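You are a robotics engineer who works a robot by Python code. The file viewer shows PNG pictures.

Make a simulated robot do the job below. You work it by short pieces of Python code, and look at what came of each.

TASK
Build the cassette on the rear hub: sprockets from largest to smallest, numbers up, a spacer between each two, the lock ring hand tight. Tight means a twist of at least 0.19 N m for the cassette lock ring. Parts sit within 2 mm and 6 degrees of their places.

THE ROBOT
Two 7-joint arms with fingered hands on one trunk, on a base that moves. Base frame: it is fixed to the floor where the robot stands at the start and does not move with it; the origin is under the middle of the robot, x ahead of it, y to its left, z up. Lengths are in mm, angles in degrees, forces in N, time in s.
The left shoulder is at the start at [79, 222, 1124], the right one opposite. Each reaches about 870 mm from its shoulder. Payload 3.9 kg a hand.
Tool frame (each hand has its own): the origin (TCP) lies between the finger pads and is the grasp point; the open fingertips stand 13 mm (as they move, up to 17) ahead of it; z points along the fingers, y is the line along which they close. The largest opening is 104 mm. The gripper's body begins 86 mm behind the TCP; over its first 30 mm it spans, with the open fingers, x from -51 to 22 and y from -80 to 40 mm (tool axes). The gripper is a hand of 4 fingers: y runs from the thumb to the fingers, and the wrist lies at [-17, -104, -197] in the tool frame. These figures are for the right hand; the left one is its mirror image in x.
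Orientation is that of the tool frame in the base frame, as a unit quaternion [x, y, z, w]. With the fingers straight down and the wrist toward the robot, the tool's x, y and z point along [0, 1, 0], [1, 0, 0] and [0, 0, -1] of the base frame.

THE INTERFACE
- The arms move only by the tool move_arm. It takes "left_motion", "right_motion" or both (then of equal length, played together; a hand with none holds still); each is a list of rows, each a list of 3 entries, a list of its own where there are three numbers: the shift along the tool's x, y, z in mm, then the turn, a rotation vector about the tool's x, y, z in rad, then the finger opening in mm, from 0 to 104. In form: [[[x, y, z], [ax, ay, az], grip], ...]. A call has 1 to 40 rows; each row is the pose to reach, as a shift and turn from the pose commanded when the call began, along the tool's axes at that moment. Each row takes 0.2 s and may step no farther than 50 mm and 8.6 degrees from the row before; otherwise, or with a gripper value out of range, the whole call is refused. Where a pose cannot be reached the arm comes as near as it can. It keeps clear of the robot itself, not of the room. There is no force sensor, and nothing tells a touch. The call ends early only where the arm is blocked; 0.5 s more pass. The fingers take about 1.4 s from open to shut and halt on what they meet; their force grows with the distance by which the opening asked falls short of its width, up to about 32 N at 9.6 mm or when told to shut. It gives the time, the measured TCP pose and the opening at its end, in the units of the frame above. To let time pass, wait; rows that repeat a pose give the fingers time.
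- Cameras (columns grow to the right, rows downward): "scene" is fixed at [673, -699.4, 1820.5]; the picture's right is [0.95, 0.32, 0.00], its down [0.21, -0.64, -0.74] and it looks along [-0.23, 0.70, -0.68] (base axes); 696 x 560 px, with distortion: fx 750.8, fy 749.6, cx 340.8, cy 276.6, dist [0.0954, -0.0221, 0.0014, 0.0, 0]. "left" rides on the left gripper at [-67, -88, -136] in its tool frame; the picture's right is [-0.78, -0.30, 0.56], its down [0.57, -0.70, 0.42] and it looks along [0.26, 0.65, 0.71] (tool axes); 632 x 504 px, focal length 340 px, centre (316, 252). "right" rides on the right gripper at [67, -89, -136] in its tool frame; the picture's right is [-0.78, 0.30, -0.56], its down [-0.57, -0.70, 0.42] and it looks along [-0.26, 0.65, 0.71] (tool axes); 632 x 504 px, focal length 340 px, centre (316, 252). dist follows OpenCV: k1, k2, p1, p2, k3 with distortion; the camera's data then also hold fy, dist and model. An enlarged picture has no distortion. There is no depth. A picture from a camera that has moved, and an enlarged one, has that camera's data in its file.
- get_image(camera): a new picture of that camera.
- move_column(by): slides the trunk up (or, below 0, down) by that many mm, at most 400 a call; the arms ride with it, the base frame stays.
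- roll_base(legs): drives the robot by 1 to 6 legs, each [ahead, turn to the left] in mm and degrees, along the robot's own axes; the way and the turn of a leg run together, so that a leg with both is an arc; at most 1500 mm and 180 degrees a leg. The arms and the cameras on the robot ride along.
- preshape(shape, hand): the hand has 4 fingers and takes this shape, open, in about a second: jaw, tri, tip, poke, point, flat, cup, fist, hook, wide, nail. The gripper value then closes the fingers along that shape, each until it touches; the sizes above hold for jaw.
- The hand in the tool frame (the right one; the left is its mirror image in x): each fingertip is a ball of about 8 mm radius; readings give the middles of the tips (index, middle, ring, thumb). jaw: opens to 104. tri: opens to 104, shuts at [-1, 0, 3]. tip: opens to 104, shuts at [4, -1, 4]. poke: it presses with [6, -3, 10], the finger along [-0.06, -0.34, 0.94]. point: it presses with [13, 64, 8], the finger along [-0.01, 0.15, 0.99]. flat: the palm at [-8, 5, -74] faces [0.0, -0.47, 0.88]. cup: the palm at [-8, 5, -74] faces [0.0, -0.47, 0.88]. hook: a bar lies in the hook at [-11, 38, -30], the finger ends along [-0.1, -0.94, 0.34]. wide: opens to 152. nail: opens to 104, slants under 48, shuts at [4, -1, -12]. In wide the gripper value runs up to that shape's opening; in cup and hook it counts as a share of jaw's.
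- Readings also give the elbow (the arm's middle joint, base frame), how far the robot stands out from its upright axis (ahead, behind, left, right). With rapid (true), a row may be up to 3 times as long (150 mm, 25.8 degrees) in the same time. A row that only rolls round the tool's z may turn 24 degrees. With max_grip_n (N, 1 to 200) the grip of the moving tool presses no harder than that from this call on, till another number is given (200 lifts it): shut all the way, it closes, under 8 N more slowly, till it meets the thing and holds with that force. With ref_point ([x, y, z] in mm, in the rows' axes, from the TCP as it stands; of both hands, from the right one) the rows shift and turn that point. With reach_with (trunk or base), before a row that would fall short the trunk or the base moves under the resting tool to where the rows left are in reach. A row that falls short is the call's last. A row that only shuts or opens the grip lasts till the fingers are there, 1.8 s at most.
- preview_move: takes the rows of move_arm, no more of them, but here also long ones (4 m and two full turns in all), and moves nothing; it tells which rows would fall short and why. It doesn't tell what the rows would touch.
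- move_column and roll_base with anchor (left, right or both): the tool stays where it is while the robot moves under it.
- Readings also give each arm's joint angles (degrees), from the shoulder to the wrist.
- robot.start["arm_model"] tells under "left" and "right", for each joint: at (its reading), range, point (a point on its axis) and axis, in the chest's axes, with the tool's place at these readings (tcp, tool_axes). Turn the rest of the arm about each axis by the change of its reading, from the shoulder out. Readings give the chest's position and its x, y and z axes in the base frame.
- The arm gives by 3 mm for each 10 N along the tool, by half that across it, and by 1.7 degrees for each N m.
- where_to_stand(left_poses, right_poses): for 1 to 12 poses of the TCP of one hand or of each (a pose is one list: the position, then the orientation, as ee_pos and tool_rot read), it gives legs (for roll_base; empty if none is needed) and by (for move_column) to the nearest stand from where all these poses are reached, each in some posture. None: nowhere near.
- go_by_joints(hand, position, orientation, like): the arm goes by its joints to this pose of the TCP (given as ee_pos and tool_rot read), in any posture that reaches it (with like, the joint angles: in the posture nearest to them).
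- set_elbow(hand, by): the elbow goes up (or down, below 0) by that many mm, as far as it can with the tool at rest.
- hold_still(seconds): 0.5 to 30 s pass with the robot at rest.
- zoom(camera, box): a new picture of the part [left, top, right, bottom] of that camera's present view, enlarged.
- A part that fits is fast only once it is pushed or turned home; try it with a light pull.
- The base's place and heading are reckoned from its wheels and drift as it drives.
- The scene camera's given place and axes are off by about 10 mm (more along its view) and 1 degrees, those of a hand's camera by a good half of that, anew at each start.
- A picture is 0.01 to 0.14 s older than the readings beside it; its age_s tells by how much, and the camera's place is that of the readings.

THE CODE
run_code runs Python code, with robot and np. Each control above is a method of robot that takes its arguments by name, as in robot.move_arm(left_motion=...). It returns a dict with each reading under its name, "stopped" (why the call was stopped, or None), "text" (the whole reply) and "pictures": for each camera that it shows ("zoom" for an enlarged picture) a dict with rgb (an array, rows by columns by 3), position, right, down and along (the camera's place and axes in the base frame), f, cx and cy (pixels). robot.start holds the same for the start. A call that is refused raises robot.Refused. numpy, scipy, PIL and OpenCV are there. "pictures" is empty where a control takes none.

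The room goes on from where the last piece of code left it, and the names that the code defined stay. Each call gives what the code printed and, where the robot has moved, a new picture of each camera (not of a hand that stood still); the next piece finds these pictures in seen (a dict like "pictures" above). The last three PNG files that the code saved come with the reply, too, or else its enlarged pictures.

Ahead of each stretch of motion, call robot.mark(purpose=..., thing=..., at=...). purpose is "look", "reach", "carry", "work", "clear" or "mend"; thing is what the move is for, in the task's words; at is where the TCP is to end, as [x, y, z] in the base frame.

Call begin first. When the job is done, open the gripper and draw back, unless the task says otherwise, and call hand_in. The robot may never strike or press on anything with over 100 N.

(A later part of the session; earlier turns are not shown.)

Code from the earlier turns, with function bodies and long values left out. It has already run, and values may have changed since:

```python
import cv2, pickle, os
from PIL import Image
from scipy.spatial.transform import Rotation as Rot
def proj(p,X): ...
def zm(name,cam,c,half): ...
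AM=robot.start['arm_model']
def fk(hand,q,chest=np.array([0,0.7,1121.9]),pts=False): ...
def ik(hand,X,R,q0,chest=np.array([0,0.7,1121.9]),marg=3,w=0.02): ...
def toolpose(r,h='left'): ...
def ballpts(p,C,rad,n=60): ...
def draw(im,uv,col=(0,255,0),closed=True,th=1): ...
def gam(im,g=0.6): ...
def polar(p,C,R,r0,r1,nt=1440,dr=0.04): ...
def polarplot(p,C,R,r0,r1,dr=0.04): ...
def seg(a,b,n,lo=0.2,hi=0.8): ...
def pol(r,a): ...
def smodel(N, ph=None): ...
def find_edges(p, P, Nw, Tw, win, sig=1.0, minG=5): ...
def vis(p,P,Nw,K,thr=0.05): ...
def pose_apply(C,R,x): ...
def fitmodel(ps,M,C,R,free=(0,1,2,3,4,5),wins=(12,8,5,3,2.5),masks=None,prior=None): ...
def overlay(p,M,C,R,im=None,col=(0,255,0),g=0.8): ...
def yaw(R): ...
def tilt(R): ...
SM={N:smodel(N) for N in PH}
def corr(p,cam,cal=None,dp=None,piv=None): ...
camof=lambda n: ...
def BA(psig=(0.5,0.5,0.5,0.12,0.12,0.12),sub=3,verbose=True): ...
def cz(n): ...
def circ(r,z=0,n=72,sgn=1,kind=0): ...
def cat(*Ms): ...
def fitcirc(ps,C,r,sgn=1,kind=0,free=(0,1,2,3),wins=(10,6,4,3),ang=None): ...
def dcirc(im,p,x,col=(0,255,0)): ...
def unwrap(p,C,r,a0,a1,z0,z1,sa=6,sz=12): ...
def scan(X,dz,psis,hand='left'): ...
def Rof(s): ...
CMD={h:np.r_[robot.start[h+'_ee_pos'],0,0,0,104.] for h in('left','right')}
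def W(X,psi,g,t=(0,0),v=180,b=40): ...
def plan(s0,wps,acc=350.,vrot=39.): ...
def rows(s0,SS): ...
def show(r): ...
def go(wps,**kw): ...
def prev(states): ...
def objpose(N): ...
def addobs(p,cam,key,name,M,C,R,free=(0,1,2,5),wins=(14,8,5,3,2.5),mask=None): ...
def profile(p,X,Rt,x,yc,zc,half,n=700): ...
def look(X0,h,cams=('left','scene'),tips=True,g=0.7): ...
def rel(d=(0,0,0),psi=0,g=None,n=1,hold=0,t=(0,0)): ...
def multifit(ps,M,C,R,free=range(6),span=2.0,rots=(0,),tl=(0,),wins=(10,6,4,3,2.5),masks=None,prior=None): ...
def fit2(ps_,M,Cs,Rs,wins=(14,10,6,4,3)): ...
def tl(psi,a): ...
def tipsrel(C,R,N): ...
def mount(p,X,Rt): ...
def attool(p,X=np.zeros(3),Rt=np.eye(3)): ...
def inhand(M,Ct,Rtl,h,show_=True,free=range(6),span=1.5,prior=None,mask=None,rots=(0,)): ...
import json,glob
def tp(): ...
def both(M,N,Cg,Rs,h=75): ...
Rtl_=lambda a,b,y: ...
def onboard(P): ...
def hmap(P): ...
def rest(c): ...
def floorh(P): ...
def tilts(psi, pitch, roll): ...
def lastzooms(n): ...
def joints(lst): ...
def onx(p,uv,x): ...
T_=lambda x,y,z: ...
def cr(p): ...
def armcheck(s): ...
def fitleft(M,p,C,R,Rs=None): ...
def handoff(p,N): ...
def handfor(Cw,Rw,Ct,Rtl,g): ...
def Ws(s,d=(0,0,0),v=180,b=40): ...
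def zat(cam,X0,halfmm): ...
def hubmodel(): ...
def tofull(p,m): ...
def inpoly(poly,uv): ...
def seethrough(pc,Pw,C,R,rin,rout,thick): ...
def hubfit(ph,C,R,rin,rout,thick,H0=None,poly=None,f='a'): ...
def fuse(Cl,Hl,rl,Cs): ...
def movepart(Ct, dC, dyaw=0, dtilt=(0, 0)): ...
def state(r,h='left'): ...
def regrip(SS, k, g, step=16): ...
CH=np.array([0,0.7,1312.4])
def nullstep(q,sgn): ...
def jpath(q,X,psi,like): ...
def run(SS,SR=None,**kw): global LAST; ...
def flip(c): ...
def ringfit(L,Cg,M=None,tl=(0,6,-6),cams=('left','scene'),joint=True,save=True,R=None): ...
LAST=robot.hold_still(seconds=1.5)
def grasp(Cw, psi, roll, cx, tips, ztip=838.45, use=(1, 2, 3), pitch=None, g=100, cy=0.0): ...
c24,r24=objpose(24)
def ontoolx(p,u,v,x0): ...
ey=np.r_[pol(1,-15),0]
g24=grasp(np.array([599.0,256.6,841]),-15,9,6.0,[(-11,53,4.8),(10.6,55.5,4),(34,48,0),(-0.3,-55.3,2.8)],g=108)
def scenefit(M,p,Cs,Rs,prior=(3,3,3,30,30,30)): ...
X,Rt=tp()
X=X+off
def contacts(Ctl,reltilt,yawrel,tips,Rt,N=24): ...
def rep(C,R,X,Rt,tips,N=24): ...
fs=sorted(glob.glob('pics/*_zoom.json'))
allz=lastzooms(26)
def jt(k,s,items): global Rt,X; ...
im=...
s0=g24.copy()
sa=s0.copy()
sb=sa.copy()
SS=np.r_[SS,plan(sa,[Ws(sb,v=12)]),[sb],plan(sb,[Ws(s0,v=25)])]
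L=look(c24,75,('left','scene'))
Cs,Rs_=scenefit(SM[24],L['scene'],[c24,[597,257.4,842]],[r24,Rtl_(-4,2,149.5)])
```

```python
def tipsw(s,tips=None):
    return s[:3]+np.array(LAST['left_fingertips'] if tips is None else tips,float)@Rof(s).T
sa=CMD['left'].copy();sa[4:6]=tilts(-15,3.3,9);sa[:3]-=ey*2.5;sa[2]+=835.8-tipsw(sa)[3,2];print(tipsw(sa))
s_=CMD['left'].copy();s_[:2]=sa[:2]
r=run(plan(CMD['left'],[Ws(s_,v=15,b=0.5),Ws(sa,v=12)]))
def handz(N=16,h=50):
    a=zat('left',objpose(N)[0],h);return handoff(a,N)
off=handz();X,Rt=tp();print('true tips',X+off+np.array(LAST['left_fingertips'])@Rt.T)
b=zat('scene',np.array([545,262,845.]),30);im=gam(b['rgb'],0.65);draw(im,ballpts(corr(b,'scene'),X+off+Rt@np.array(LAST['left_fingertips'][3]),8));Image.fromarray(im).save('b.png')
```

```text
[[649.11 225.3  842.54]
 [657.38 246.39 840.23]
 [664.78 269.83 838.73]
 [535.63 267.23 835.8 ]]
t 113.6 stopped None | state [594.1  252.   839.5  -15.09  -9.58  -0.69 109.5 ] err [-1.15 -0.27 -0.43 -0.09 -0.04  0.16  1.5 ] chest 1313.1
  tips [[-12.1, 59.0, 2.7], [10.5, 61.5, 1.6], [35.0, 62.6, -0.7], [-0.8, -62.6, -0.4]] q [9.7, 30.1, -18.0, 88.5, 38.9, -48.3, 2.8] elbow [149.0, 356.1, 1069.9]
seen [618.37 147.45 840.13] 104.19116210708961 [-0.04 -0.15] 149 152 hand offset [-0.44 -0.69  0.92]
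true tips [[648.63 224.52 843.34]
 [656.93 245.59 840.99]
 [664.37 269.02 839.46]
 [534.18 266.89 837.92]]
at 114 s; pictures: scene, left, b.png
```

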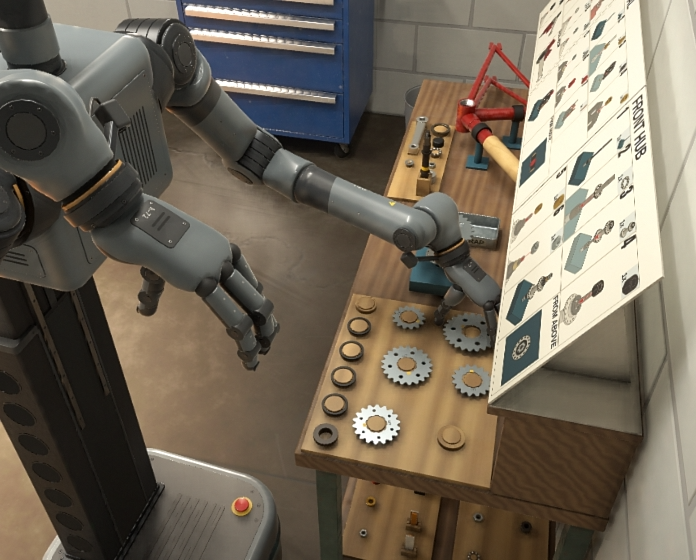

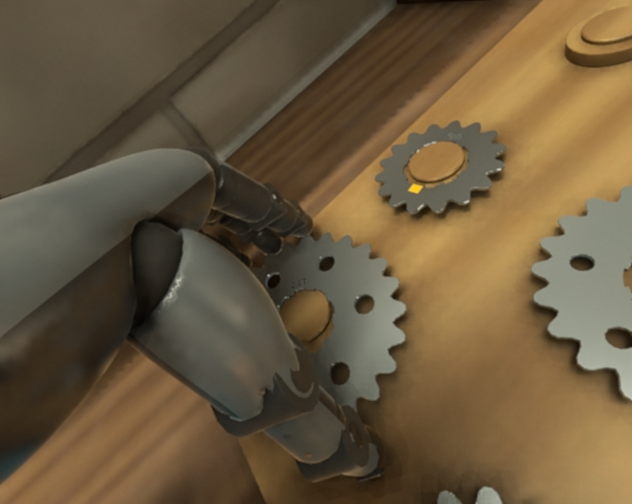

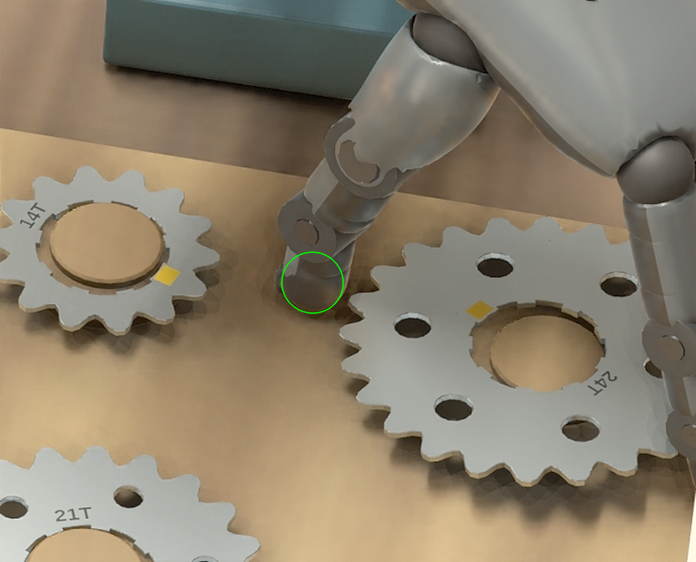

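```python
sa=CMD['left'].copy();sa[2]+=1.7
sb=sa.copy();sb[:3]+=np.r_[pol(1,-8),0]*8.3
r=run(plan(CMD['left'],[Ws(sa,v=10,b=0.5),Ws(sb,v=12)]))
L=look(c24,75,('left','scene'))
Cs,Rs_=scenefit(SM[24],L['scene'],[c24,[597,257.4,842]],[r24,Rtl_(-4,2,149.5)])
C,R=fitleft(SM[24],L['left'],Cs,Rs_);off=handz()
```

```text
t 115.1 stopped None | state [603.8  251.3  841.6  -15.    -9.49  -0.63 107.1 ] err [ 0.33  0.18 -0.03  0.    0.06  0.23 -0.9 ] chest 1313.1
  tips [[-12.1, 59.0, 2.7], [10.5, 61.5, 1.6], [35.0, 62.6, -0.7], [-0.1, -64.3, 0.2]] q [11.4, 29.8, -18.2, 86.8, 39.3, -48.4, 2.6] elbow [157.0, 355.1, 1065.3]
scene [595.14 257.65 843.72] 151.12 [-6.94  2.58] 166 169 0.17
[595.62 257.29 842.84] 151.05 [-6.52  2.66] 108 119 0.31
in tool [ 3.66 -9.09 -2.3 ] rel tilt [-8.05 -3.94]
  depth/r [(-7.4, 69.7), (-9.7, 70.4), (-10.9, 77.5), (1.9, 55.4)]
seen [618.33 147.09 840.68] 104.25443445276848 [-0.02 -0.27] 148 151 hand offset [-0.4  -0.33  0.37]
at 115 s; pictures: scene, left, a.png, b.png
```

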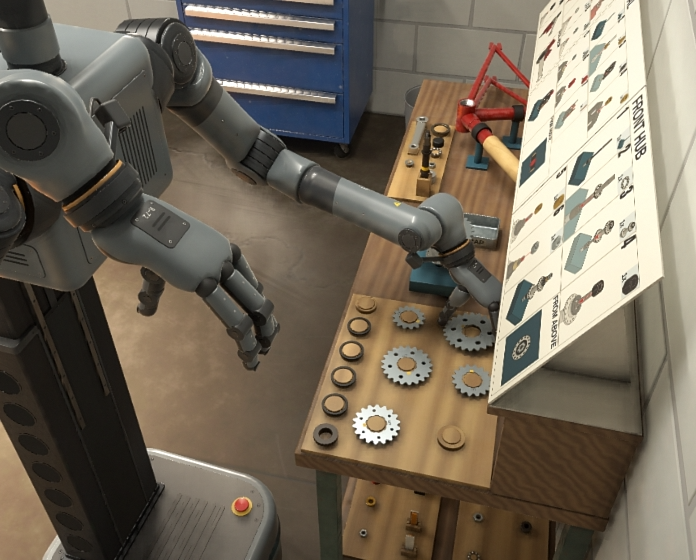

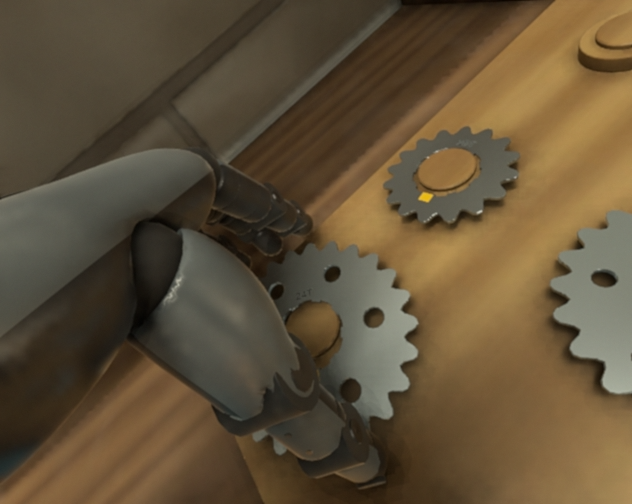

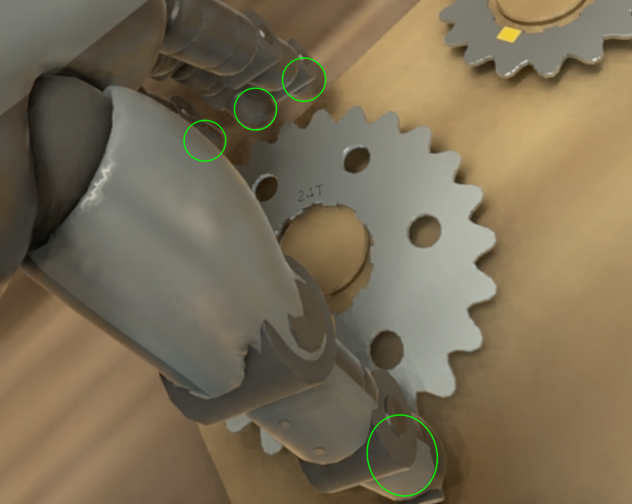

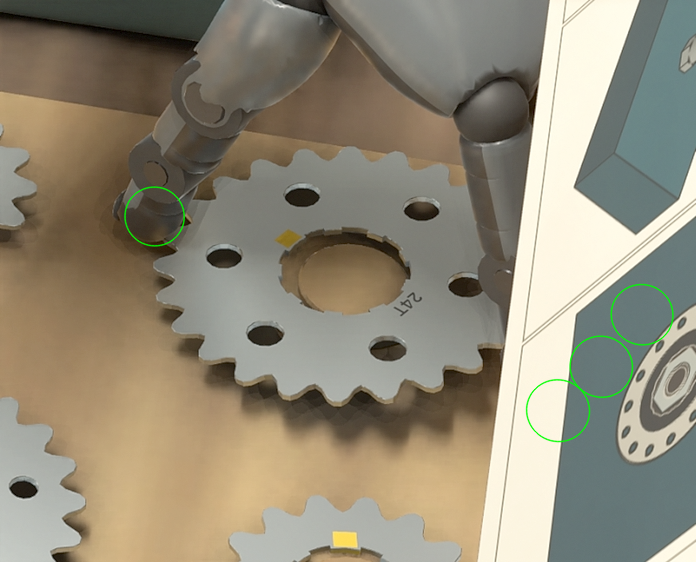

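```python
robot.mark(purpose='reach',thing='24T sprocket',at=[540,150,900])
r=robot.preshape(shape='point',hand='right');print(r['text']);LAST=r
X,Rr=toolpose(r,'right')
a=zat('scene',X+[0,0,50],130);Image.fromarray(gam(a['rgb'],0.7)).save('a.png')
```

```text
time_s: 116.8
left_ee_pos: [603.9, 251.3, 841.5]
left_tool_rot: [0.791, 0.606, -0.044, 0.071]
left_grip_width: 105.9
left_shape: wide
left_fingertips: [[-12.1, 59.0, 2.7], [10.5, 61.5, 1.6], [35.0, 62.6, -0.7], [0.0, -62.2, 0.2]]
left_joint angles: [11.1, 29.7, -18.2, 87.0, 38.9, -48.0, 2.6]
left_elbow: [156.6, 356.8, 1068.9]
right_ee_pos: [400.8, -279.7, 1331.9]
right_tool_rot: [0.708, 0.707, 0.0, 0.0]
right_grip_width: 0.0
right_shape: point
right_fingertips: [[12.7, 67.1, -1.8], [-11.4, -7.6, -50.9], [-29.9, -10.6, -57.3], [20.2, 30.7, -25.8]]
right_joint angles: [55.7, 145.2, -20.8, 143.9, 127.4, -55.0, 38.5]
right_elbow: [-37.6, -412.7, 1503.2]
trunk travel left (down, up): [-765.0, 175.0]
robot x, y, heading: [0.1, 0.3, -0.1]
stands out: [685.0, 235.0, 430.0, 487.0]
chest position: [-0.6, -0.4, 1313.1]
chest axes: [[1.0, -0.0001, 0.0], [0.0001, 1.0, 0.0], [0.0, 0.0, 1.0]]
at 117 s; pictures: scene, right, a.png
```

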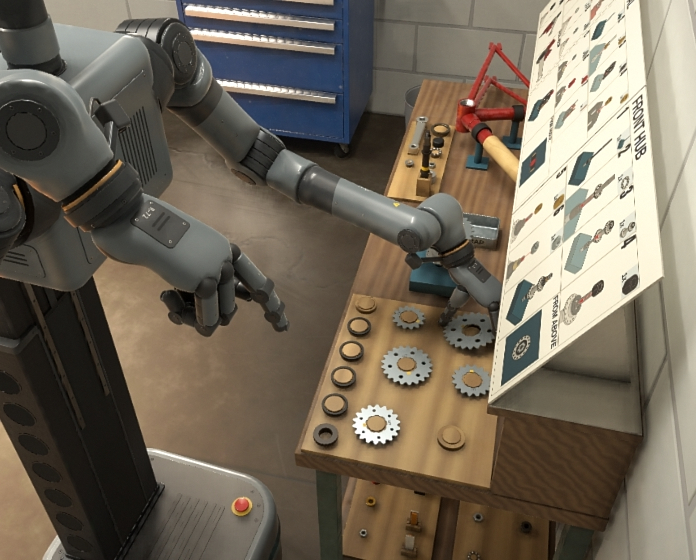

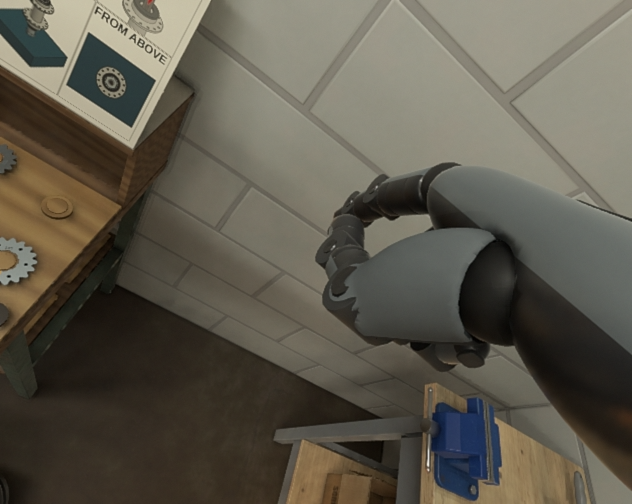

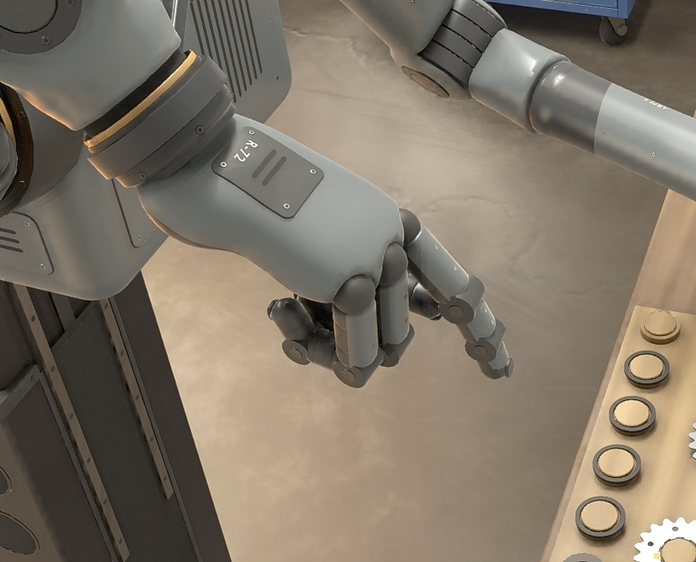

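```python
L=look(c24,75,('left','scene'))
Cs,Rs_=scenefit(SM[24],L['scene'],[[595.5,257.4,843.5],[597,257.4,843]],[Rtl_(-7,2.6,151),Rtl_(-10,2.6,151),Rtl_(-4,2,151)])
C,R=fitleft(SM[24],L['left'],Cs,Rs_)
print(robot.preview_move(right_motion=[[[0,0,0],[0,0,0],0]])['text'])
TIPR=np.array([12.7,67.1,-1.8])
def rstate(P,psi,pitch=0,roll=0,g=0):
    s=np.r_[0,0,0,psi,tilts(psi,pitch,roll),g];s[:3]=np.array(P)-Rof(s)@TIPR;return s
qR=np.array(LAST['right_joint angles'])
def rpath(q,s,like):
    q1,e=ik('right',s[:3],Rof(s),np.array(like,float),CH,marg=4);print('goal',q1.round(0),round(e,2))
    for t in np.linspace(0,1,11):
        x,r_,P=fk('right',q+(q1-q)*t,CH,True);print('  ',round(t,1),'tip',(x+r_@TIPR).round(0),'z',r_[:,2].round(2),'wrist',P[5].round(0),'elbow',P[3].round(0))
    return q1
print(AM['right']['range'])
sp=rstate([540,150,900],50,-3)
for like in ([40,30,-30,90,50,-60,20],[45,90,-30,90,100,-40,20]): q1=rpath(qR,sp,like)
se=rstate([588,216,843],50,-3);print(ik('right',se[:3],Rof(se),q1,CH,marg=4))
```

```text
scene [594.43 258.98 844.65] 150.93 [-13.54   3.56] 159 165 0.12
[594.7  257.63 845.02] 150.91 [-13.41   3.86] 124 131 0.25
in tool [ 3.38 -9.92 -4.57] rel tilt [ -8.48 -10.65]
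  depth/r [(-17.6, 68.8), (-20.3, 69.1), (-21.9, 76.1), (5.6, 52.3)]
every row is in reach
right fingertips at the last pose, as now bent (base frame): [[467.0, -267.0, 1333.0], [391.0, -291.0, 1382.0], [389.0, -310.0, 1389.0], [431.0, -260.0, 1357.0]]
[[-66.0, 170.0], [-23.0, 147.0], [-147.0, 147.0], [2.0, 144.0], [-164.0, 164.0], [-115.0, 115.0], [-172.0, 172.0]]
goal [ 33.  19. -59.  96.  28. -62.  19.] 0.0
   0.0 tip [ 466. -266. 1333.] z [ 0.  0. -1.] wrist [ 294. -295. 1528.] elbow [ -38. -409. 1504.]
   0.1 tip [ 504. -261. 1323.] z [ 0.01  0.02 -1.  ] wrist [ 335. -312. 1516.] elbow [  12. -448. 1484.]
   0.2 tip [ 543. -256. 1299.] z [ 0.    0.04 -1.  ] wrist [ 379. -325. 1490.] elbow [  63. -477. 1454.]
   0.3 tip [ 579. -245. 1260.] z [-0.01  0.05 -1.  ] wrist [ 423. -329. 1451.] elbow [ 113. -494. 1413.]
   0.4 tip [ 611. -225. 1208.] z [-0.02  0.06 -1.  ] wrist [ 463. -321. 1401.] elbow [ 159. -498. 1366.]
   0.5 tip [ 633. -194. 1147.] z [-0.05  0.06 -1.  ] wrist [ 495. -300. 1342.] elbow [ 198. -488. 1313.]
   0.6 tip [ 642. -149. 1081.] z [-0.07  0.05 -1.  ] wrist [ 517. -263. 1280.] elbow [ 229. -466. 1259.]
   0.7 tip [ 638.  -90. 1018.] z [-0.09  0.02 -1.  ] wrist [ 525. -211. 1220.] elbow [ 251. -431. 1206.]
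   0.8 tip [618. -19. 962.] z [-0.09 -0.   -1.  ] wrist [ 518. -146. 1167.] elbow [ 261. -387. 1158.]
   0.9 tip [585.  62. 921.] z [-0.07 -0.03 -1.  ] wrist [ 496.  -72. 1127.] elbow [ 262. -334. 1118.]
   1.0 tip [540. 150. 900.] z [-0.03 -0.04 -1.  ] wrist [ 459.    8. 1104.] elbow [ 253. -275. 1088.]
goal [ 46.  28. -73.  98.  34. -54.  33.] 0.01
   0.0 tip [ 466. -266. 1333.] z [ 0.  0. -1.] wrist [ 294. -295. 1528.] elbow [ -38. -409. 1504.]
   0.1 tip [ 504. -265. 1326.] z [ 0.01  0.05 -1.  ] wrist [ 333. -316. 1516.] elbow [   7. -447. 1484.]
   0.2 tip [ 543. -261. 1304.] z [ 0.01  0.09 -1.  ] wrist [ 375. -331. 1491.] elbow [  55. -475. 1457.]
   0.3 tip [ 580. -251. 1267.] z [-0.    0.12 -0.99] wrist [ 418. -336. 1454.] elbow [ 103. -492. 1422.]
   0.4 tip [ 612. -231. 1218.] z [-0.03  0.13 -0.99] wrist [ 459. -327. 1406.] elbow [ 150. -497. 1382.]
   0.5 tip [ 635. -197. 1158.] z [-0.06  0.13 -0.99] wrist [ 493. -303. 1350.] elbow [ 193. -490. 1339.]
   0.6 tip [ 646. -150. 1095.] z [-0.09  0.11 -0.99] wrist [ 516. -263. 1291.] elbow [ 231. -471. 1295.]
   0.7 tip [ 643.  -89. 1032.] z [-0.11  0.07 -0.99] wrist [ 526. -209. 1232.] elbow [ 262. -441. 1250.]
   0.8 tip [624. -17. 976.] z [-0.11  0.03 -0.99] wrist [ 521. -144. 1179.] elbow [ 284. -402. 1209.]
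   0.9 tip [589.  64. 930.] z [-0.09 -0.01 -1.  ] wrist [ 498.  -70. 1135.] elbow [ 297. -355. 1172.]
   1.0 tip [540. 150. 900.] z [-0.03 -0.04 -1.  ] wrist [ 459.    8. 1104.] elbow [ 300. -303. 1142.]
(array([ 51.89,   9.07, -76.16,  66.87,  38.43, -43.08,  27.63]), np.float64(0.008681282107498951))
at 117 s; pictures: scene, a.png, b.png
```

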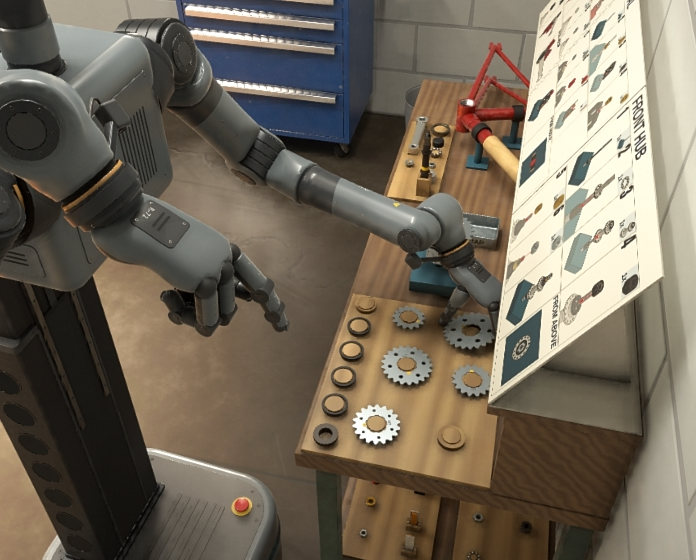

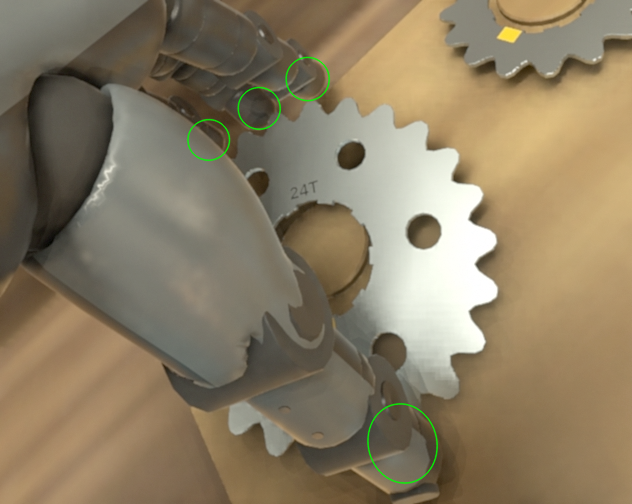

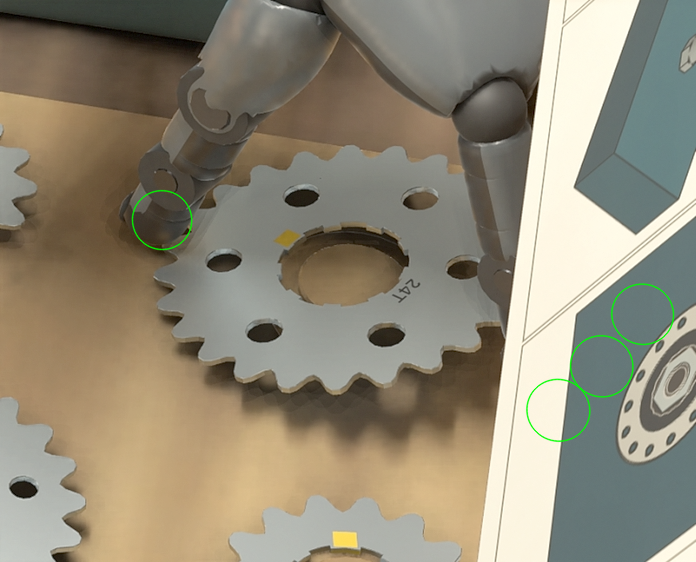

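```python
sp=rstate([470,70,940],40,-3)
q1=rpath(qR,sp,[35,25,-55,105,28,-70,15])
```

```text
goal [ 17.  30. -55. 123.  16. -74.  30.] 0.0
   0.0 tip [ 466. -266. 1333.] z [ 0.  0. -1.] wrist [ 294. -295. 1528.] elbow [ -38. -409. 1504.]
   0.1 tip [ 491. -265. 1298.] z [-0.05 -0.03 -1.  ] wrist [ 332. -304. 1501.] elbow [  10. -445. 1488.]
   0.2 tip [ 515. -258. 1255.] z [-0.08 -0.06 -1.  ] wrist [ 368. -307. 1465.] elbow [  57. -473. 1461.]
   0.3 tip [ 535. -246. 1206.] z [-0.11 -0.08 -0.99] wrist [ 399. -303. 1421.] elbow [ 101. -492. 1422.]
   0.4 tip [ 548. -225. 1152.] z [-0.12 -0.1  -0.99] wrist [ 423. -291. 1371.] elbow [ 139. -501. 1375.]
   0.5 tip [ 554. -196. 1097.] z [-0.13 -0.11 -0.99] wrist [ 438. -271. 1318.] elbow [ 169. -499. 1321.]
   0.6 tip [ 551. -157. 1044.] z [-0.13 -0.11 -0.98] wrist [ 442. -241. 1266.] elbow [ 189. -486. 1264.]
   0.7 tip [ 539. -109.  998.] z [-0.13 -0.11 -0.99] wrist [ 436. -203. 1219.] elbow [ 200. -463. 1207.]
   0.8 tip [520. -54. 963.] z [-0.11 -0.1  -0.99] wrist [ 420. -158. 1181.] elbow [ 201. -431. 1153.]
   0.9 tip [497.   7. 943.] z [-0.08 -0.07 -0.99] wrist [ 396. -108. 1155.] elbow [ 193. -389. 1106.]
   1.0 tip [470.  70. 940.] z [-0.04 -0.03 -1.  ] wrist [ 366.  -56. 1144.] elbow [ 178. -341. 1068.]
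at 117 s; pictures: none, as the robot has not moved
```

```python
robot.mark(purpose='reach',thing='24T sprocket',at=sp[:3].round(0).tolist())
r=robot.go_by_joints(hand='right',position=sp[:3].tolist(),orientation=Rot.from_matrix(Rof(sp)).as_quat().tolist(),like=q1.round(0).tolist());LAST=r
CMD['right']=sp.copy();print(r['text']);print(state(r,'right')-sp)
```

```text
time_s: 120.9
left_ee_pos: [604.2, 251.4, 841.5]
left_tool_rot: [0.791, 0.606, -0.044, 0.071]
left_grip_width: 107.4
left_shape: wide
left_fingertips: [[-12.1, 59.0, 2.7], [10.5, 61.5, 1.6], [35.0, 62.6, -0.7], [0.0, -62.2, 0.2]]
left_joint angles: [11.1, 29.5, -17.9, 87.0, 38.8, -48.2, 2.3]
left_elbow: [156.9, 354.0, 1067.1]
right_ee_pos: [427.5, 17.7, 942.1]
right_tool_rot: [0.422, 0.906, -0.024, -0.013]
right_grip_width: 96.1
right_shape: point
right_fingertips: [[12.5, 63.5, -1.3], [-11.7, -7.5, -55.5], [-29.5, -9.2, -61.2], [18.4, 29.9, -26.7]]
right_joint angles: [17.6, 29.9, -55.4, 122.8, 15.7, -74.5, 29.6]
right_elbow: [176.6, -338.1, 1067.2]
trunk travel left (down, up): [-765.0, 175.0]
robot x, y, heading: [0.1, 0.3, -0.1]
stands out: [685.0, 235.0, 428.0, 413.0]
chest position: [-0.4, -0.4, 1312.8]
chest axes: [[1.0, 0.0, -0.0002], [0.0, 1.0, 0.0], [0.0002, 0.0, 1.0]]
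[ 0.74  0.56  0.39  0.05  0.06  0.21 96.1 ]
at 121 s; pictures: scene, right
```

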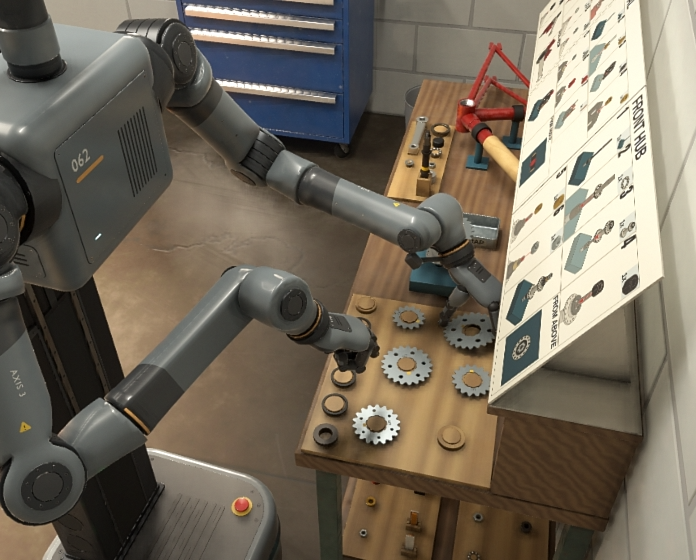

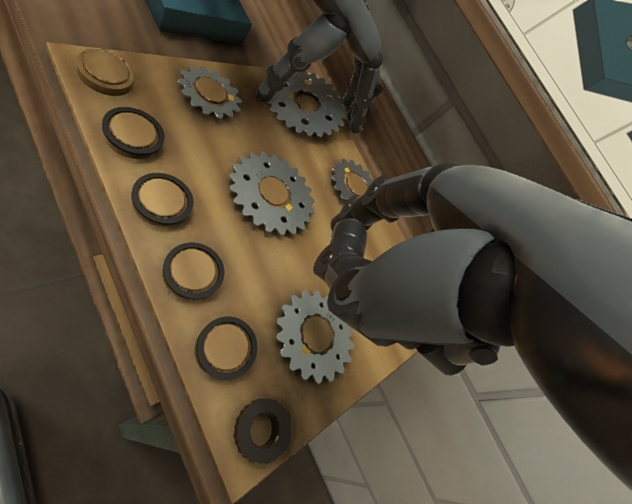

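```python
TIPR=np.array([12.5,63.5,-1.3]);CMD['right'][6]=104
TG=[(-11,53.6,5.3),(10.6,55.3,4),(34,47,0),(-0.3,-55.6,2.8)]
g24=grasp(np.array([594.8,256.4,845]),-15,-3,4.0,TG,ztip=838.55,use=(0,3),g=114);print(g24)
sR=rstate([586,212,862],50,-3,g=104)
robot.mark(purpose='reach',thing='24T sprocket',at=sR[:3].round(0).tolist())
SR=plan(CMD['right'],[Ws(rstate([555,170,885],48,-3,g=104),v=150,b=30),Ws(sR,v=90)])
s0=CMD['left'].copy();s0[6]=118
s1=g24.copy();s1[2]+=2;s1[6]=118;s2=g24.copy();s2[6]=118
SS=np.r_[[s0,s0],plan(s0,[Ws(s1,v=25,b=1.5),Ws(s2,v=20)])]
def pad(A,B):
    n=max(len(A),len(B));f=lambda Z:np.r_[Z,np.repeat(Z[-1:],n-len(Z),0)];return f(A),f(B)
SS,SR=pad(SS,SR);print(len(SS))
r=run(SS,SR);print(r['right_ee_pos'],r['right_fingertips'])
L=look(c24,75,('left','scene'))
Cs,Rs_=scenefit(SM[24],L['scene'],[[595,257.4,843],[594,257.4,843]],[Rtl_(-4.5,2.6,151),Rtl_(-7,2.6,151)])
C,R=fitleft(SM[24],L['left'],Cs,Rs_)
```

```text
pitch 1.6 tips z [838.55 841.03 846.01 838.56] r [55.7 55.8 55.7 55.6]
[593.79 252.64 842.92 -15.     2.48  -2.32 114.  ]
10
t 123.3 stopped None | state [593.4  252.4  842.5  -15.21   2.38  -2.36 114.9 ] err [-0.39 -0.24 -0.42 -0.21 -0.1  -0.04 -3.1 ] chest 1312.7
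  tips [[-12.9, 62.2, 0.7], [11.1, 66.4, -0.1], [36.3, 66.6, -4.4], [0.5, -66.2, -3.2]] q [9.1, 28.0, -21.6, 91.0, 20.8, -51.2, 9.0] elbow [145.4, 347.7, 1059.9]
[554.8, 155.8, 864.6] [[12.5, 63.5, -1.3], [-11.7, -7.5, -55.5], [-29.5, -9.2, -61.2], [18.4, 29.9, -26.7]]
scene [593.63 283.23 817.31] 151.92 [-3.49  3.13] 74 94 0.38
[597.2  281.86 810.75] 153.94 [ 1.39 -2.87] 34 49 0.79
in tool [27.41 -5.32 33.47] rel tilt [0.51 3.75]
  depth/r [(36.8, 76.9), (38.0, 71.3), (42.6, 69.8), (32.4, 68.8)]
at 123 s; pictures: scene, right, left, a.png, b.png
```

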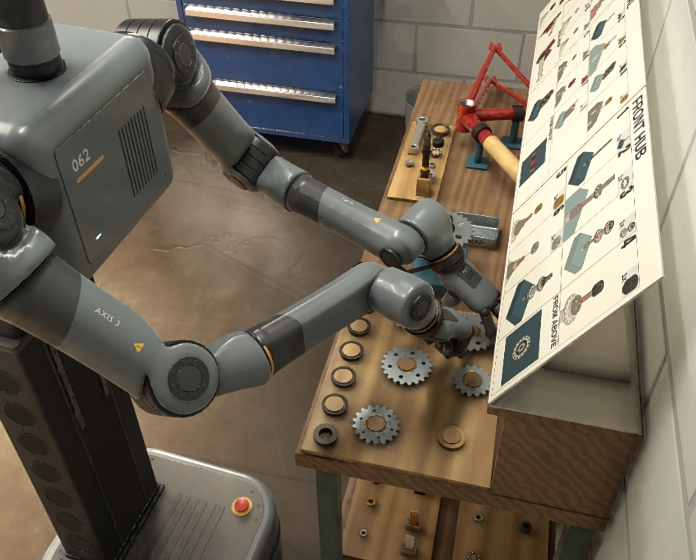

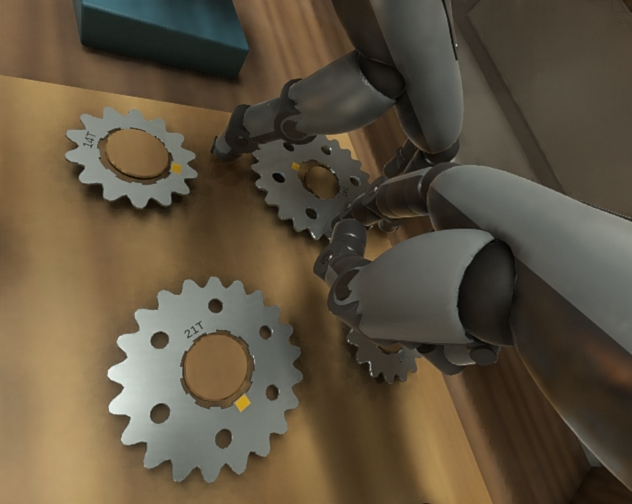

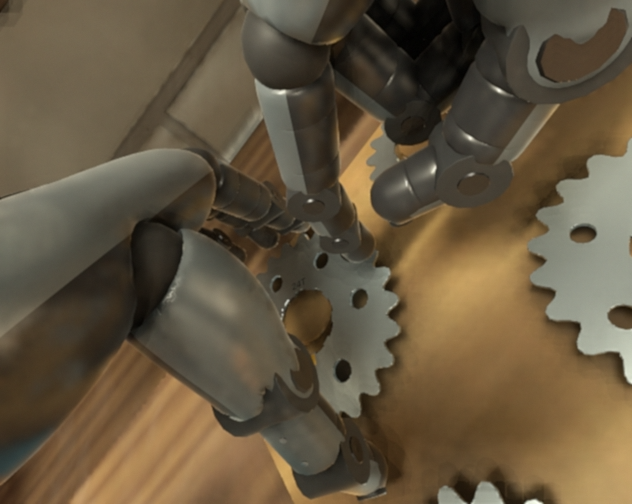

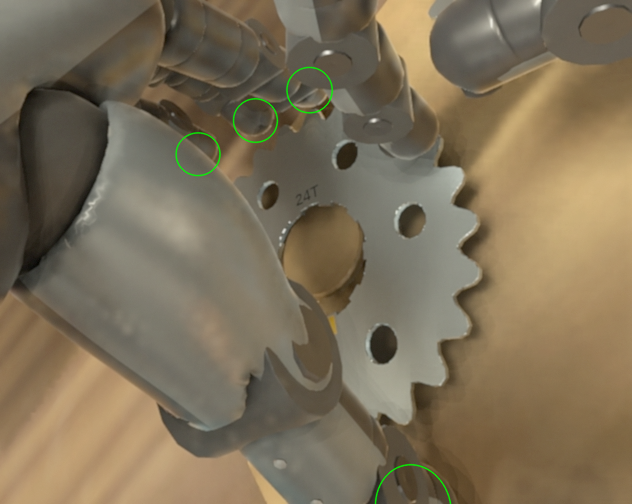

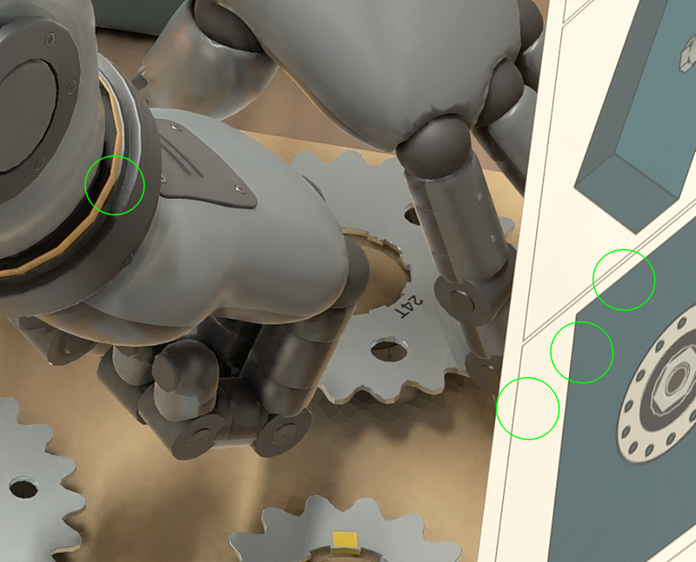

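```python
def zright(X0,h):
    p=corr(seen['right'],'right');c=proj(p,X0)[0];hh=h*p['f']/((X0-p['position'])@p['along']);return zm('_r','right',c,max(hh,42))
def pfit(p,M,Cs,Rs,prior=(4,4,4,30,30,30),nm=''):
    best=None
    for c0 in Cs:
        for r0 in Rs:
            c,r_,i=fitmodel([p],M,np.array(c0,float),r0,wins=(12,8,5,3),prior=prior)
            if best is None or i['inl']>best[2]['inl']: best=(c,r_,i)
    c,r_,i=best;print(nm,c,round(yaw(r_),2),tilt(r_),i['inl'],i['n'],i['med']);return c,r_
Cg=[[595,257.4,843],[594,257.4,843]];Rg=[Rtl_(-4.5,2.6,151),Rtl_(-6,2.6,151)]
C,R=fitleft(SM[24],L['left'],Cg[0],Rg[0],Rg)
zr=zright(c24,70);Cr,Rr=pfit(corr(zr,'right'),SM[24],[C],[R],nm='right')
Image.fromarray(overlay(corr(zr,'right'),SM[24],Cr,Rr)).save('c.png')
```

```text
[595.4  257.47 842.23] 151.07 [-3.81  5.  ] 75 84 0.21
in tool [5.03 0.26 0.96] rel tilt [ 6.72 -3.35]
  depth/r [(-5.5, 64.3), (-2.1, 66.4), (5.1, 73.4), (7.5, 66.3)]
right [594.92 257.91 843.5 ] 151.17 [-3.83  4.18] 135 145 0.18
at 123 s; pictures: c.png
```

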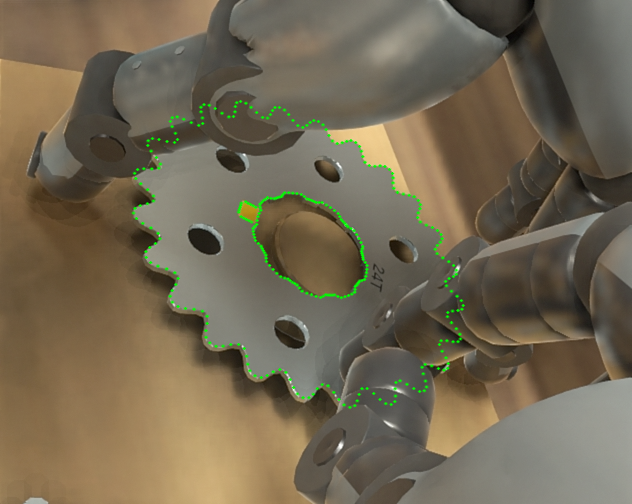

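```python
sP=rstate([587.3,216.5,842.3],50,-3,g=104);s_=rstate([587.3,216.0,854],50,-3,g=104)
robot.mark(purpose='work',thing='24T sprocket',at=sP[:3].round(0).tolist())
SR=plan(CMD['right'],[Ws(s_,v=40,b=3),Ws(sP,v=18)])
r=robot.move_arm(right_motion=rows(CMD['right'],SR));LAST=r;CMD['right']=SR[-1].copy();print(r['stopped'],r['right_ee_pos'],sP[:3],r['right_fingertips'],r['left_fingertips'])
L=look(c24+[0,0,5],75,('left',))
Cg=[[595,256.6,847],[595,256.6,846]];Rg=[Rtl_(-3,-15.5,151),Rtl_(-6,-13,151)]
C,R=fitleft(SM[24],L['left'],Cg[0],Rg[0],Rg)
seen['right']=r['pictures']['right'] if 'right' in r['pictures'] else robot.get_image(camera='right')['pictures']['right']
zr=zright(c24,70);Cr,Rr=pfit(corr(zr,'right'),SM[24],[C],[R],nm='right')
Image.fromarray(overlay(corr(zr,'right'),SM[24],Cr,Rr)).save('c.png')
```

```text
None [555.2, 160.0, 843.2] [556.07 159.84 844.33] [[12.3, 63.0, 0.2], [-11.7, -7.5, -55.5], [-29.5, -9.2, -61.2], [18.4, 29.9, -26.7]] [[-12.9, 62.2, 0.7], [11.1, 66.4, -0.1], [36.3, 66.6, -4.4], [0.5, -66.2, -3.2]]
[594.1  255.5  847.07] 151.29 [ -7.27 -14.44] 87 108 0.29
in tool [ 3.05 -0.34 -4.01] rel tilt [-13.02  -1.63]
  depth/r [(-2.7, 64.7), (-7.5, 66.9), (-9.1, 74.2), (1.7, 65.9)]
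right [595.54 255.65 847.63] 151.04 [ -7.57 -13.91] 135 146 0.2
at 125 s; pictures: scene, right, a.png, c.png
```

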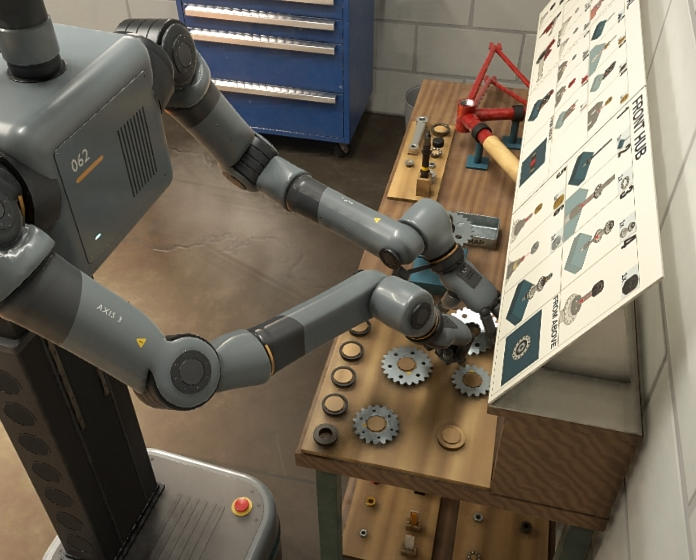

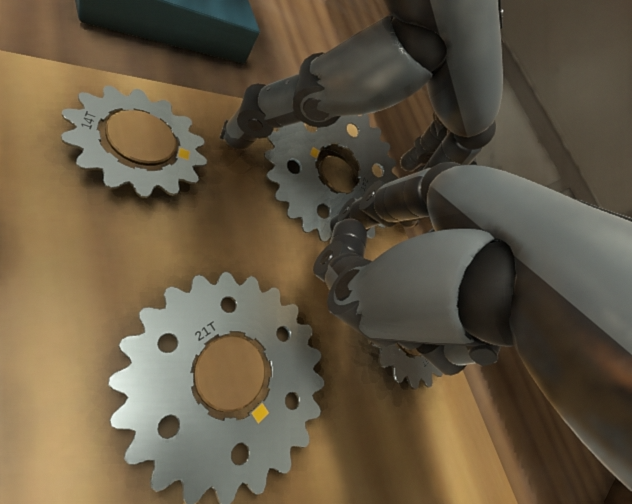

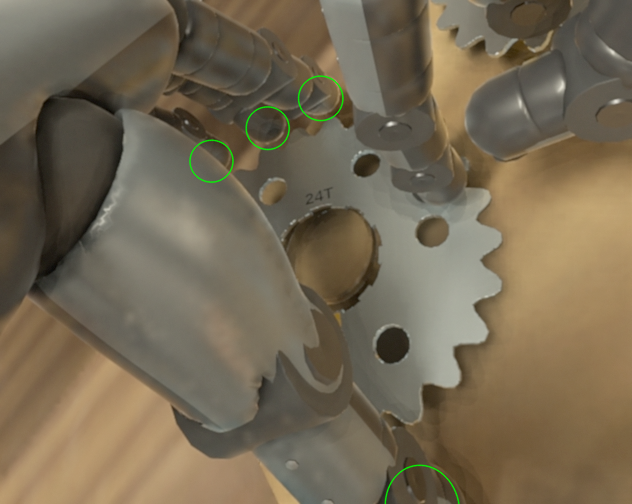

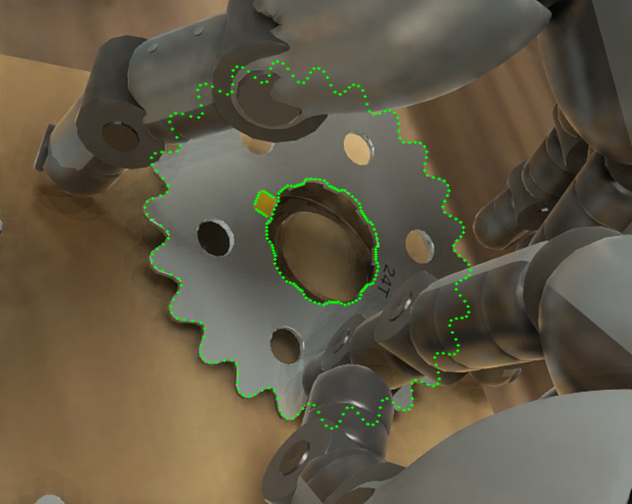

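```python
Cp=np.array([594.5,255.5,847.1]);Rp_=Rtl_(-7.35,-14.25,151.2)
def leans(s,Cp,Rp_,tips):
    P=tipsw(s,tips);out=[]
    for p_ in P:
        q=Rp_.T@(p_-Cp);u=q[:2]/np.hypot(*q[:2]);a_=Rp_.T@Rof(s)[:,2];out.append((round(-q[2],1),round(np.hypot(*q[:2]),1),round(np.degrees(np.arctan2(a_[:2]@u,-a_[2])),1)))
    return [tuple(map(float,o)) for o in out]
for psi in (-30,-35,-40):
    for roll in (-3,-7):
        s=grasp(Cp+np.r_[pol(2.2,63),0],psi,roll,4.0,TG,ztip=838.55,use=(0,3),g=118);print(psi,roll,'depth,r,hand lean(+out)',leans(s,Cp,Rp_,TG))
```

```text
pitch 1.6 tips z [838.55 841.03 846.01 838.56] r [55.7 55.8 55.7 55.6]
-30 -3 depth,r,hand lean(+out) [(4.1, 55.6, 5.7), (7.6, 55.8, 0.7), (9.3, 56.1, -5.2), (8.4, 55.7, -1.4)]
pitch 2.0 tips z [838.57 842.55 849.08 838.55] r [55.7 55.8 55.4 55.6]
-30 -7 depth,r,hand lean(+out) [(4.1, 55.6, 5.0), (6.1, 55.8, 1.6), (6.2, 56.2, -2.7), (8.4, 55.6, -2.1)]
pitch 1.6 tips z [838.55 841.03 846.01 838.56] r [55.7 55.8 55.7 55.6]
-35 -3 depth,r,hand lean(+out) [(2.8, 55.5, 7.0), (6.3, 55.8, 2.1), (8.1, 56.1, -4.0), (9.8, 55.6, -2.8)]
pitch 2.0 tips z [838.57 842.55 849.08 838.55] r [55.7 55.8 55.4 55.6]
-35 -7 depth,r,hand lean(+out) [(2.8, 55.5, 6.3), (4.8, 55.8, 2.9), (5.0, 56.1, -1.5), (9.8, 55.6, -3.5)]
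pitch 1.6 tips z [838.55 841.03 846.01 838.56] r [55.7 55.8 55.7 55.6]
-40 -3 depth,r,hand lean(+out) [(1.6, 55.3, 8.3), (4.9, 55.7, 3.5), (6.9, 56.1, -2.8), (11.1, 55.6, -4.2)]
pitch 2.0 tips z [838.57 842.55 849.08 838.55] r [55.7 55.8 55.4 55.6]
-40 -7 depth,r,hand lean(+out) [(1.6, 55.3, 7.5), (3.4, 55.7, 4.3), (3.8, 56.1, -0.2), (11.1, 55.5, -4.8)]
at 125 s; pictures: none, as the robot has not moved
```

```python
g24=grasp(Cp+np.r_[pol(2.2,63),0],-33,-3,4.0,TG,ztip=838.55,use=(0,3),g=118)
robot.mark(purpose='reach',thing='24T sprocket',at=g24[:3].round(1).tolist())
SS=plan(CMD['left'],[Ws(g24,v=60)]);SS[-2:,6]=108
SS=np.r_[SS,[SS[-1]],[np.r_[g24[:6],80]]*3];print(SS.round(1))
r=run(SS,max_grip_n=14)
L=look(Cp,75,('left',))
C,R=fitleft(SM[24],L['left'],Cp,Rp_,[Rp_,Rtl_(-5,-15,151)])
seen['right']=robot.get_image(camera='right')['pictures']['right']
zr=zright(c24,80);Cr,Rr=pfit(corr(zr,'right'),SM[24],[C],[R],nm='right')
Image.fromarray(gam(zr['rgb'],0.7)).save('c.png')
```

```text
pitch 1.6 tips z [838.55 841.03 846.01 838.56] r [55.7 55.8 55.7 55.6]
[[593.7 252.9 842.9 -18.    2.3  -2.4 118. ]
 [593.6 253.4 842.9 -24.    2.1  -2.6 118. ]
 [593.5 253.9 842.9 -30.    1.8  -2.9 108. ]
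 [593.4 254.2 842.9 -33.    1.6  -3.  108. ]
 [593.4 254.2 842.9 -33.    1.6  -3.  108. ]
 [593.4 254.2 842.9 -33.    1.6  -3.   80. ]
 [593.4 254.2 842.9 -33.    1.6  -3.   80. ]
 [593.4 254.2 842.9 -33.    1.6  -3.   80. ]]
t 127.3 stopped None | state [593.4  254.2  844.5  -32.97   1.44  -3.13  91.1 ] err [ 0.02  0.    1.58  0.03 -0.2  -0.16 11.1 ] chest 1312.8
  tips [[-11.4, 51.2, 4.2], [11.2, 51.8, 3.9], [33.7, 44.8, -0.1], [0.0, -56.5, 1.8]] q [12.6, 36.2, -24.5, 90.0, 43.2, -48.3, -12.7] elbow [160.0, 378.4, 1082.0]
[594.64 257.6  844.99] 150.34 [-11.47 -11.37] 96 104 0.19
in tool [ 3.64 -0.73 -1.91] rel tilt [-12.97  -1.65]
  depth/r [(-4.0, 54.3), (-8.9, 52.6), (-9.9, 53.7), (-1.2, 56.0)]
right [595.21 257.3  845.87] 150.44 [-11.2  -11.66] 145 155 0.19
at 127 s; pictures: scene, left, a.png, c.png
```

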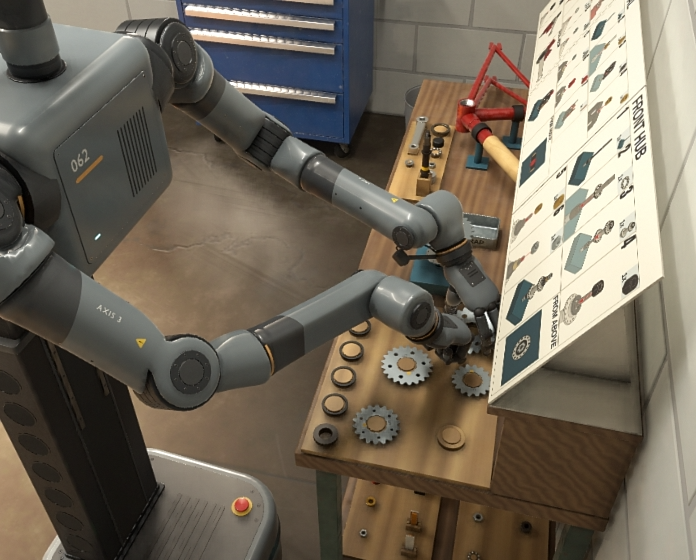

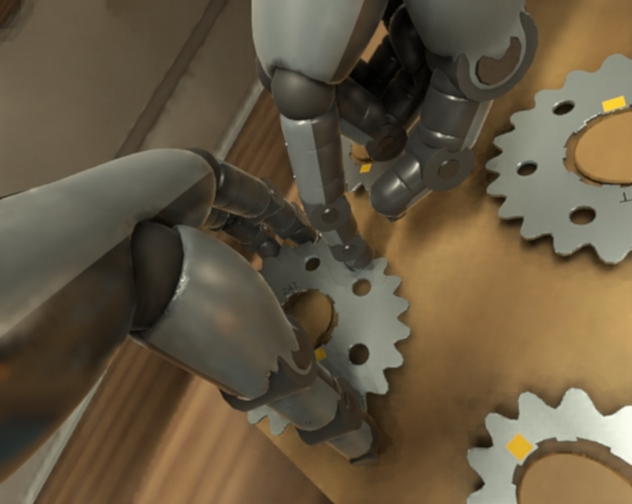

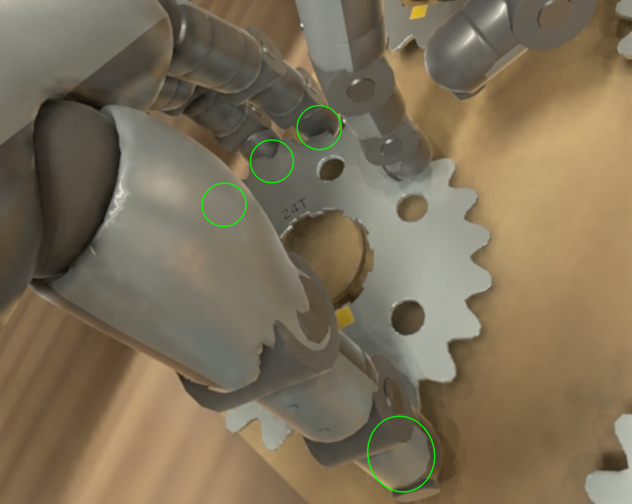

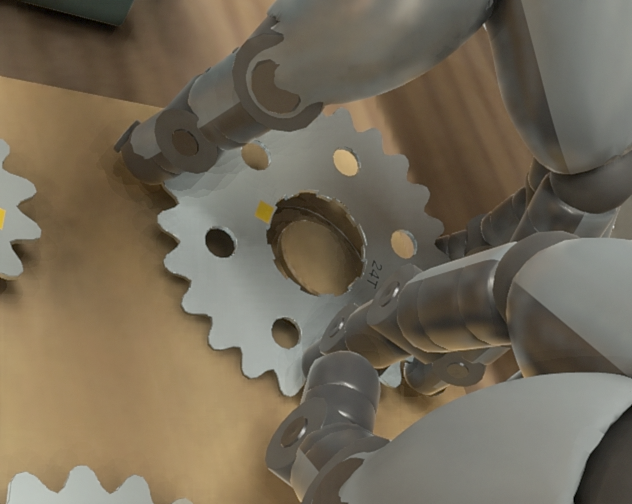

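```python
X,Rt=tp();off=np.array([0.5,-0.2,1.5]);a14=zat('left',objpose(14)[0],35);off=handoff(a14,14);X=X+off
pr_=corr(zr,'right')
for nm,u in [('thumb IP',(183,141)),('thumb MCP',(266,78))]:
    for x0 in (-9,-11): print(nm,ontoolx(pr_,*u,x0))
print('index DIP',ontoolx(pr_,460,372,-21))
print(X+np.array(LAST['left_fingertips'])@Rt.T)
z2=zright(X+Rt@np.array([0,-52,-18.]),42);im=gam(z2['rgb'],0.7);draw(im,ballpts(corr(z2,'right'),X+Rt@np.array(LAST['left_fingertips'][3]),7.2));Image.fromarray(im).save('c.png')
print(robot.preview_move(left_motion=[[[0,0,0],[0,0,0],80]])['text']);print(LAST['right_fingertips'],LAST['right_ee_pos'])
```

```text
seen [479.32 260.16 839.35] 344.4641510306666 [0.33 0.23] 76 76 hand offset [-0.27 -0.37  1.66]
thumb IP [ -9.   -50.29 -15.56]
thumb IP [-11.   -50.34 -17.29]
thumb MCP [ -9.   -41.6  -45.29]
thumb MCP [-11.   -41.76 -46.64]
index DIP [-21.   52.1 -12.5]
[[630.07 216.5  841.46]
 [642.82 235.11 842.93]
 [648.95 257.68 847.84]
 [545.86 284.65 840.97]]
every row is in reach
left fingertips at the last pose, as now bent (base frame): [[630.0, 217.0, 840.0], [643.0, 235.0, 841.0], [649.0, 257.0, 846.0], [547.0, 285.0, 839.0]]
[[12.3, 63.0, 0.2], [-11.7, -7.5, -55.5], [-29.5, -9.2, -61.2], [18.4, 29.9, -26.7]] [555.9, 159.7, 846.3]
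at 127 s; pictures: scene, c.png
```

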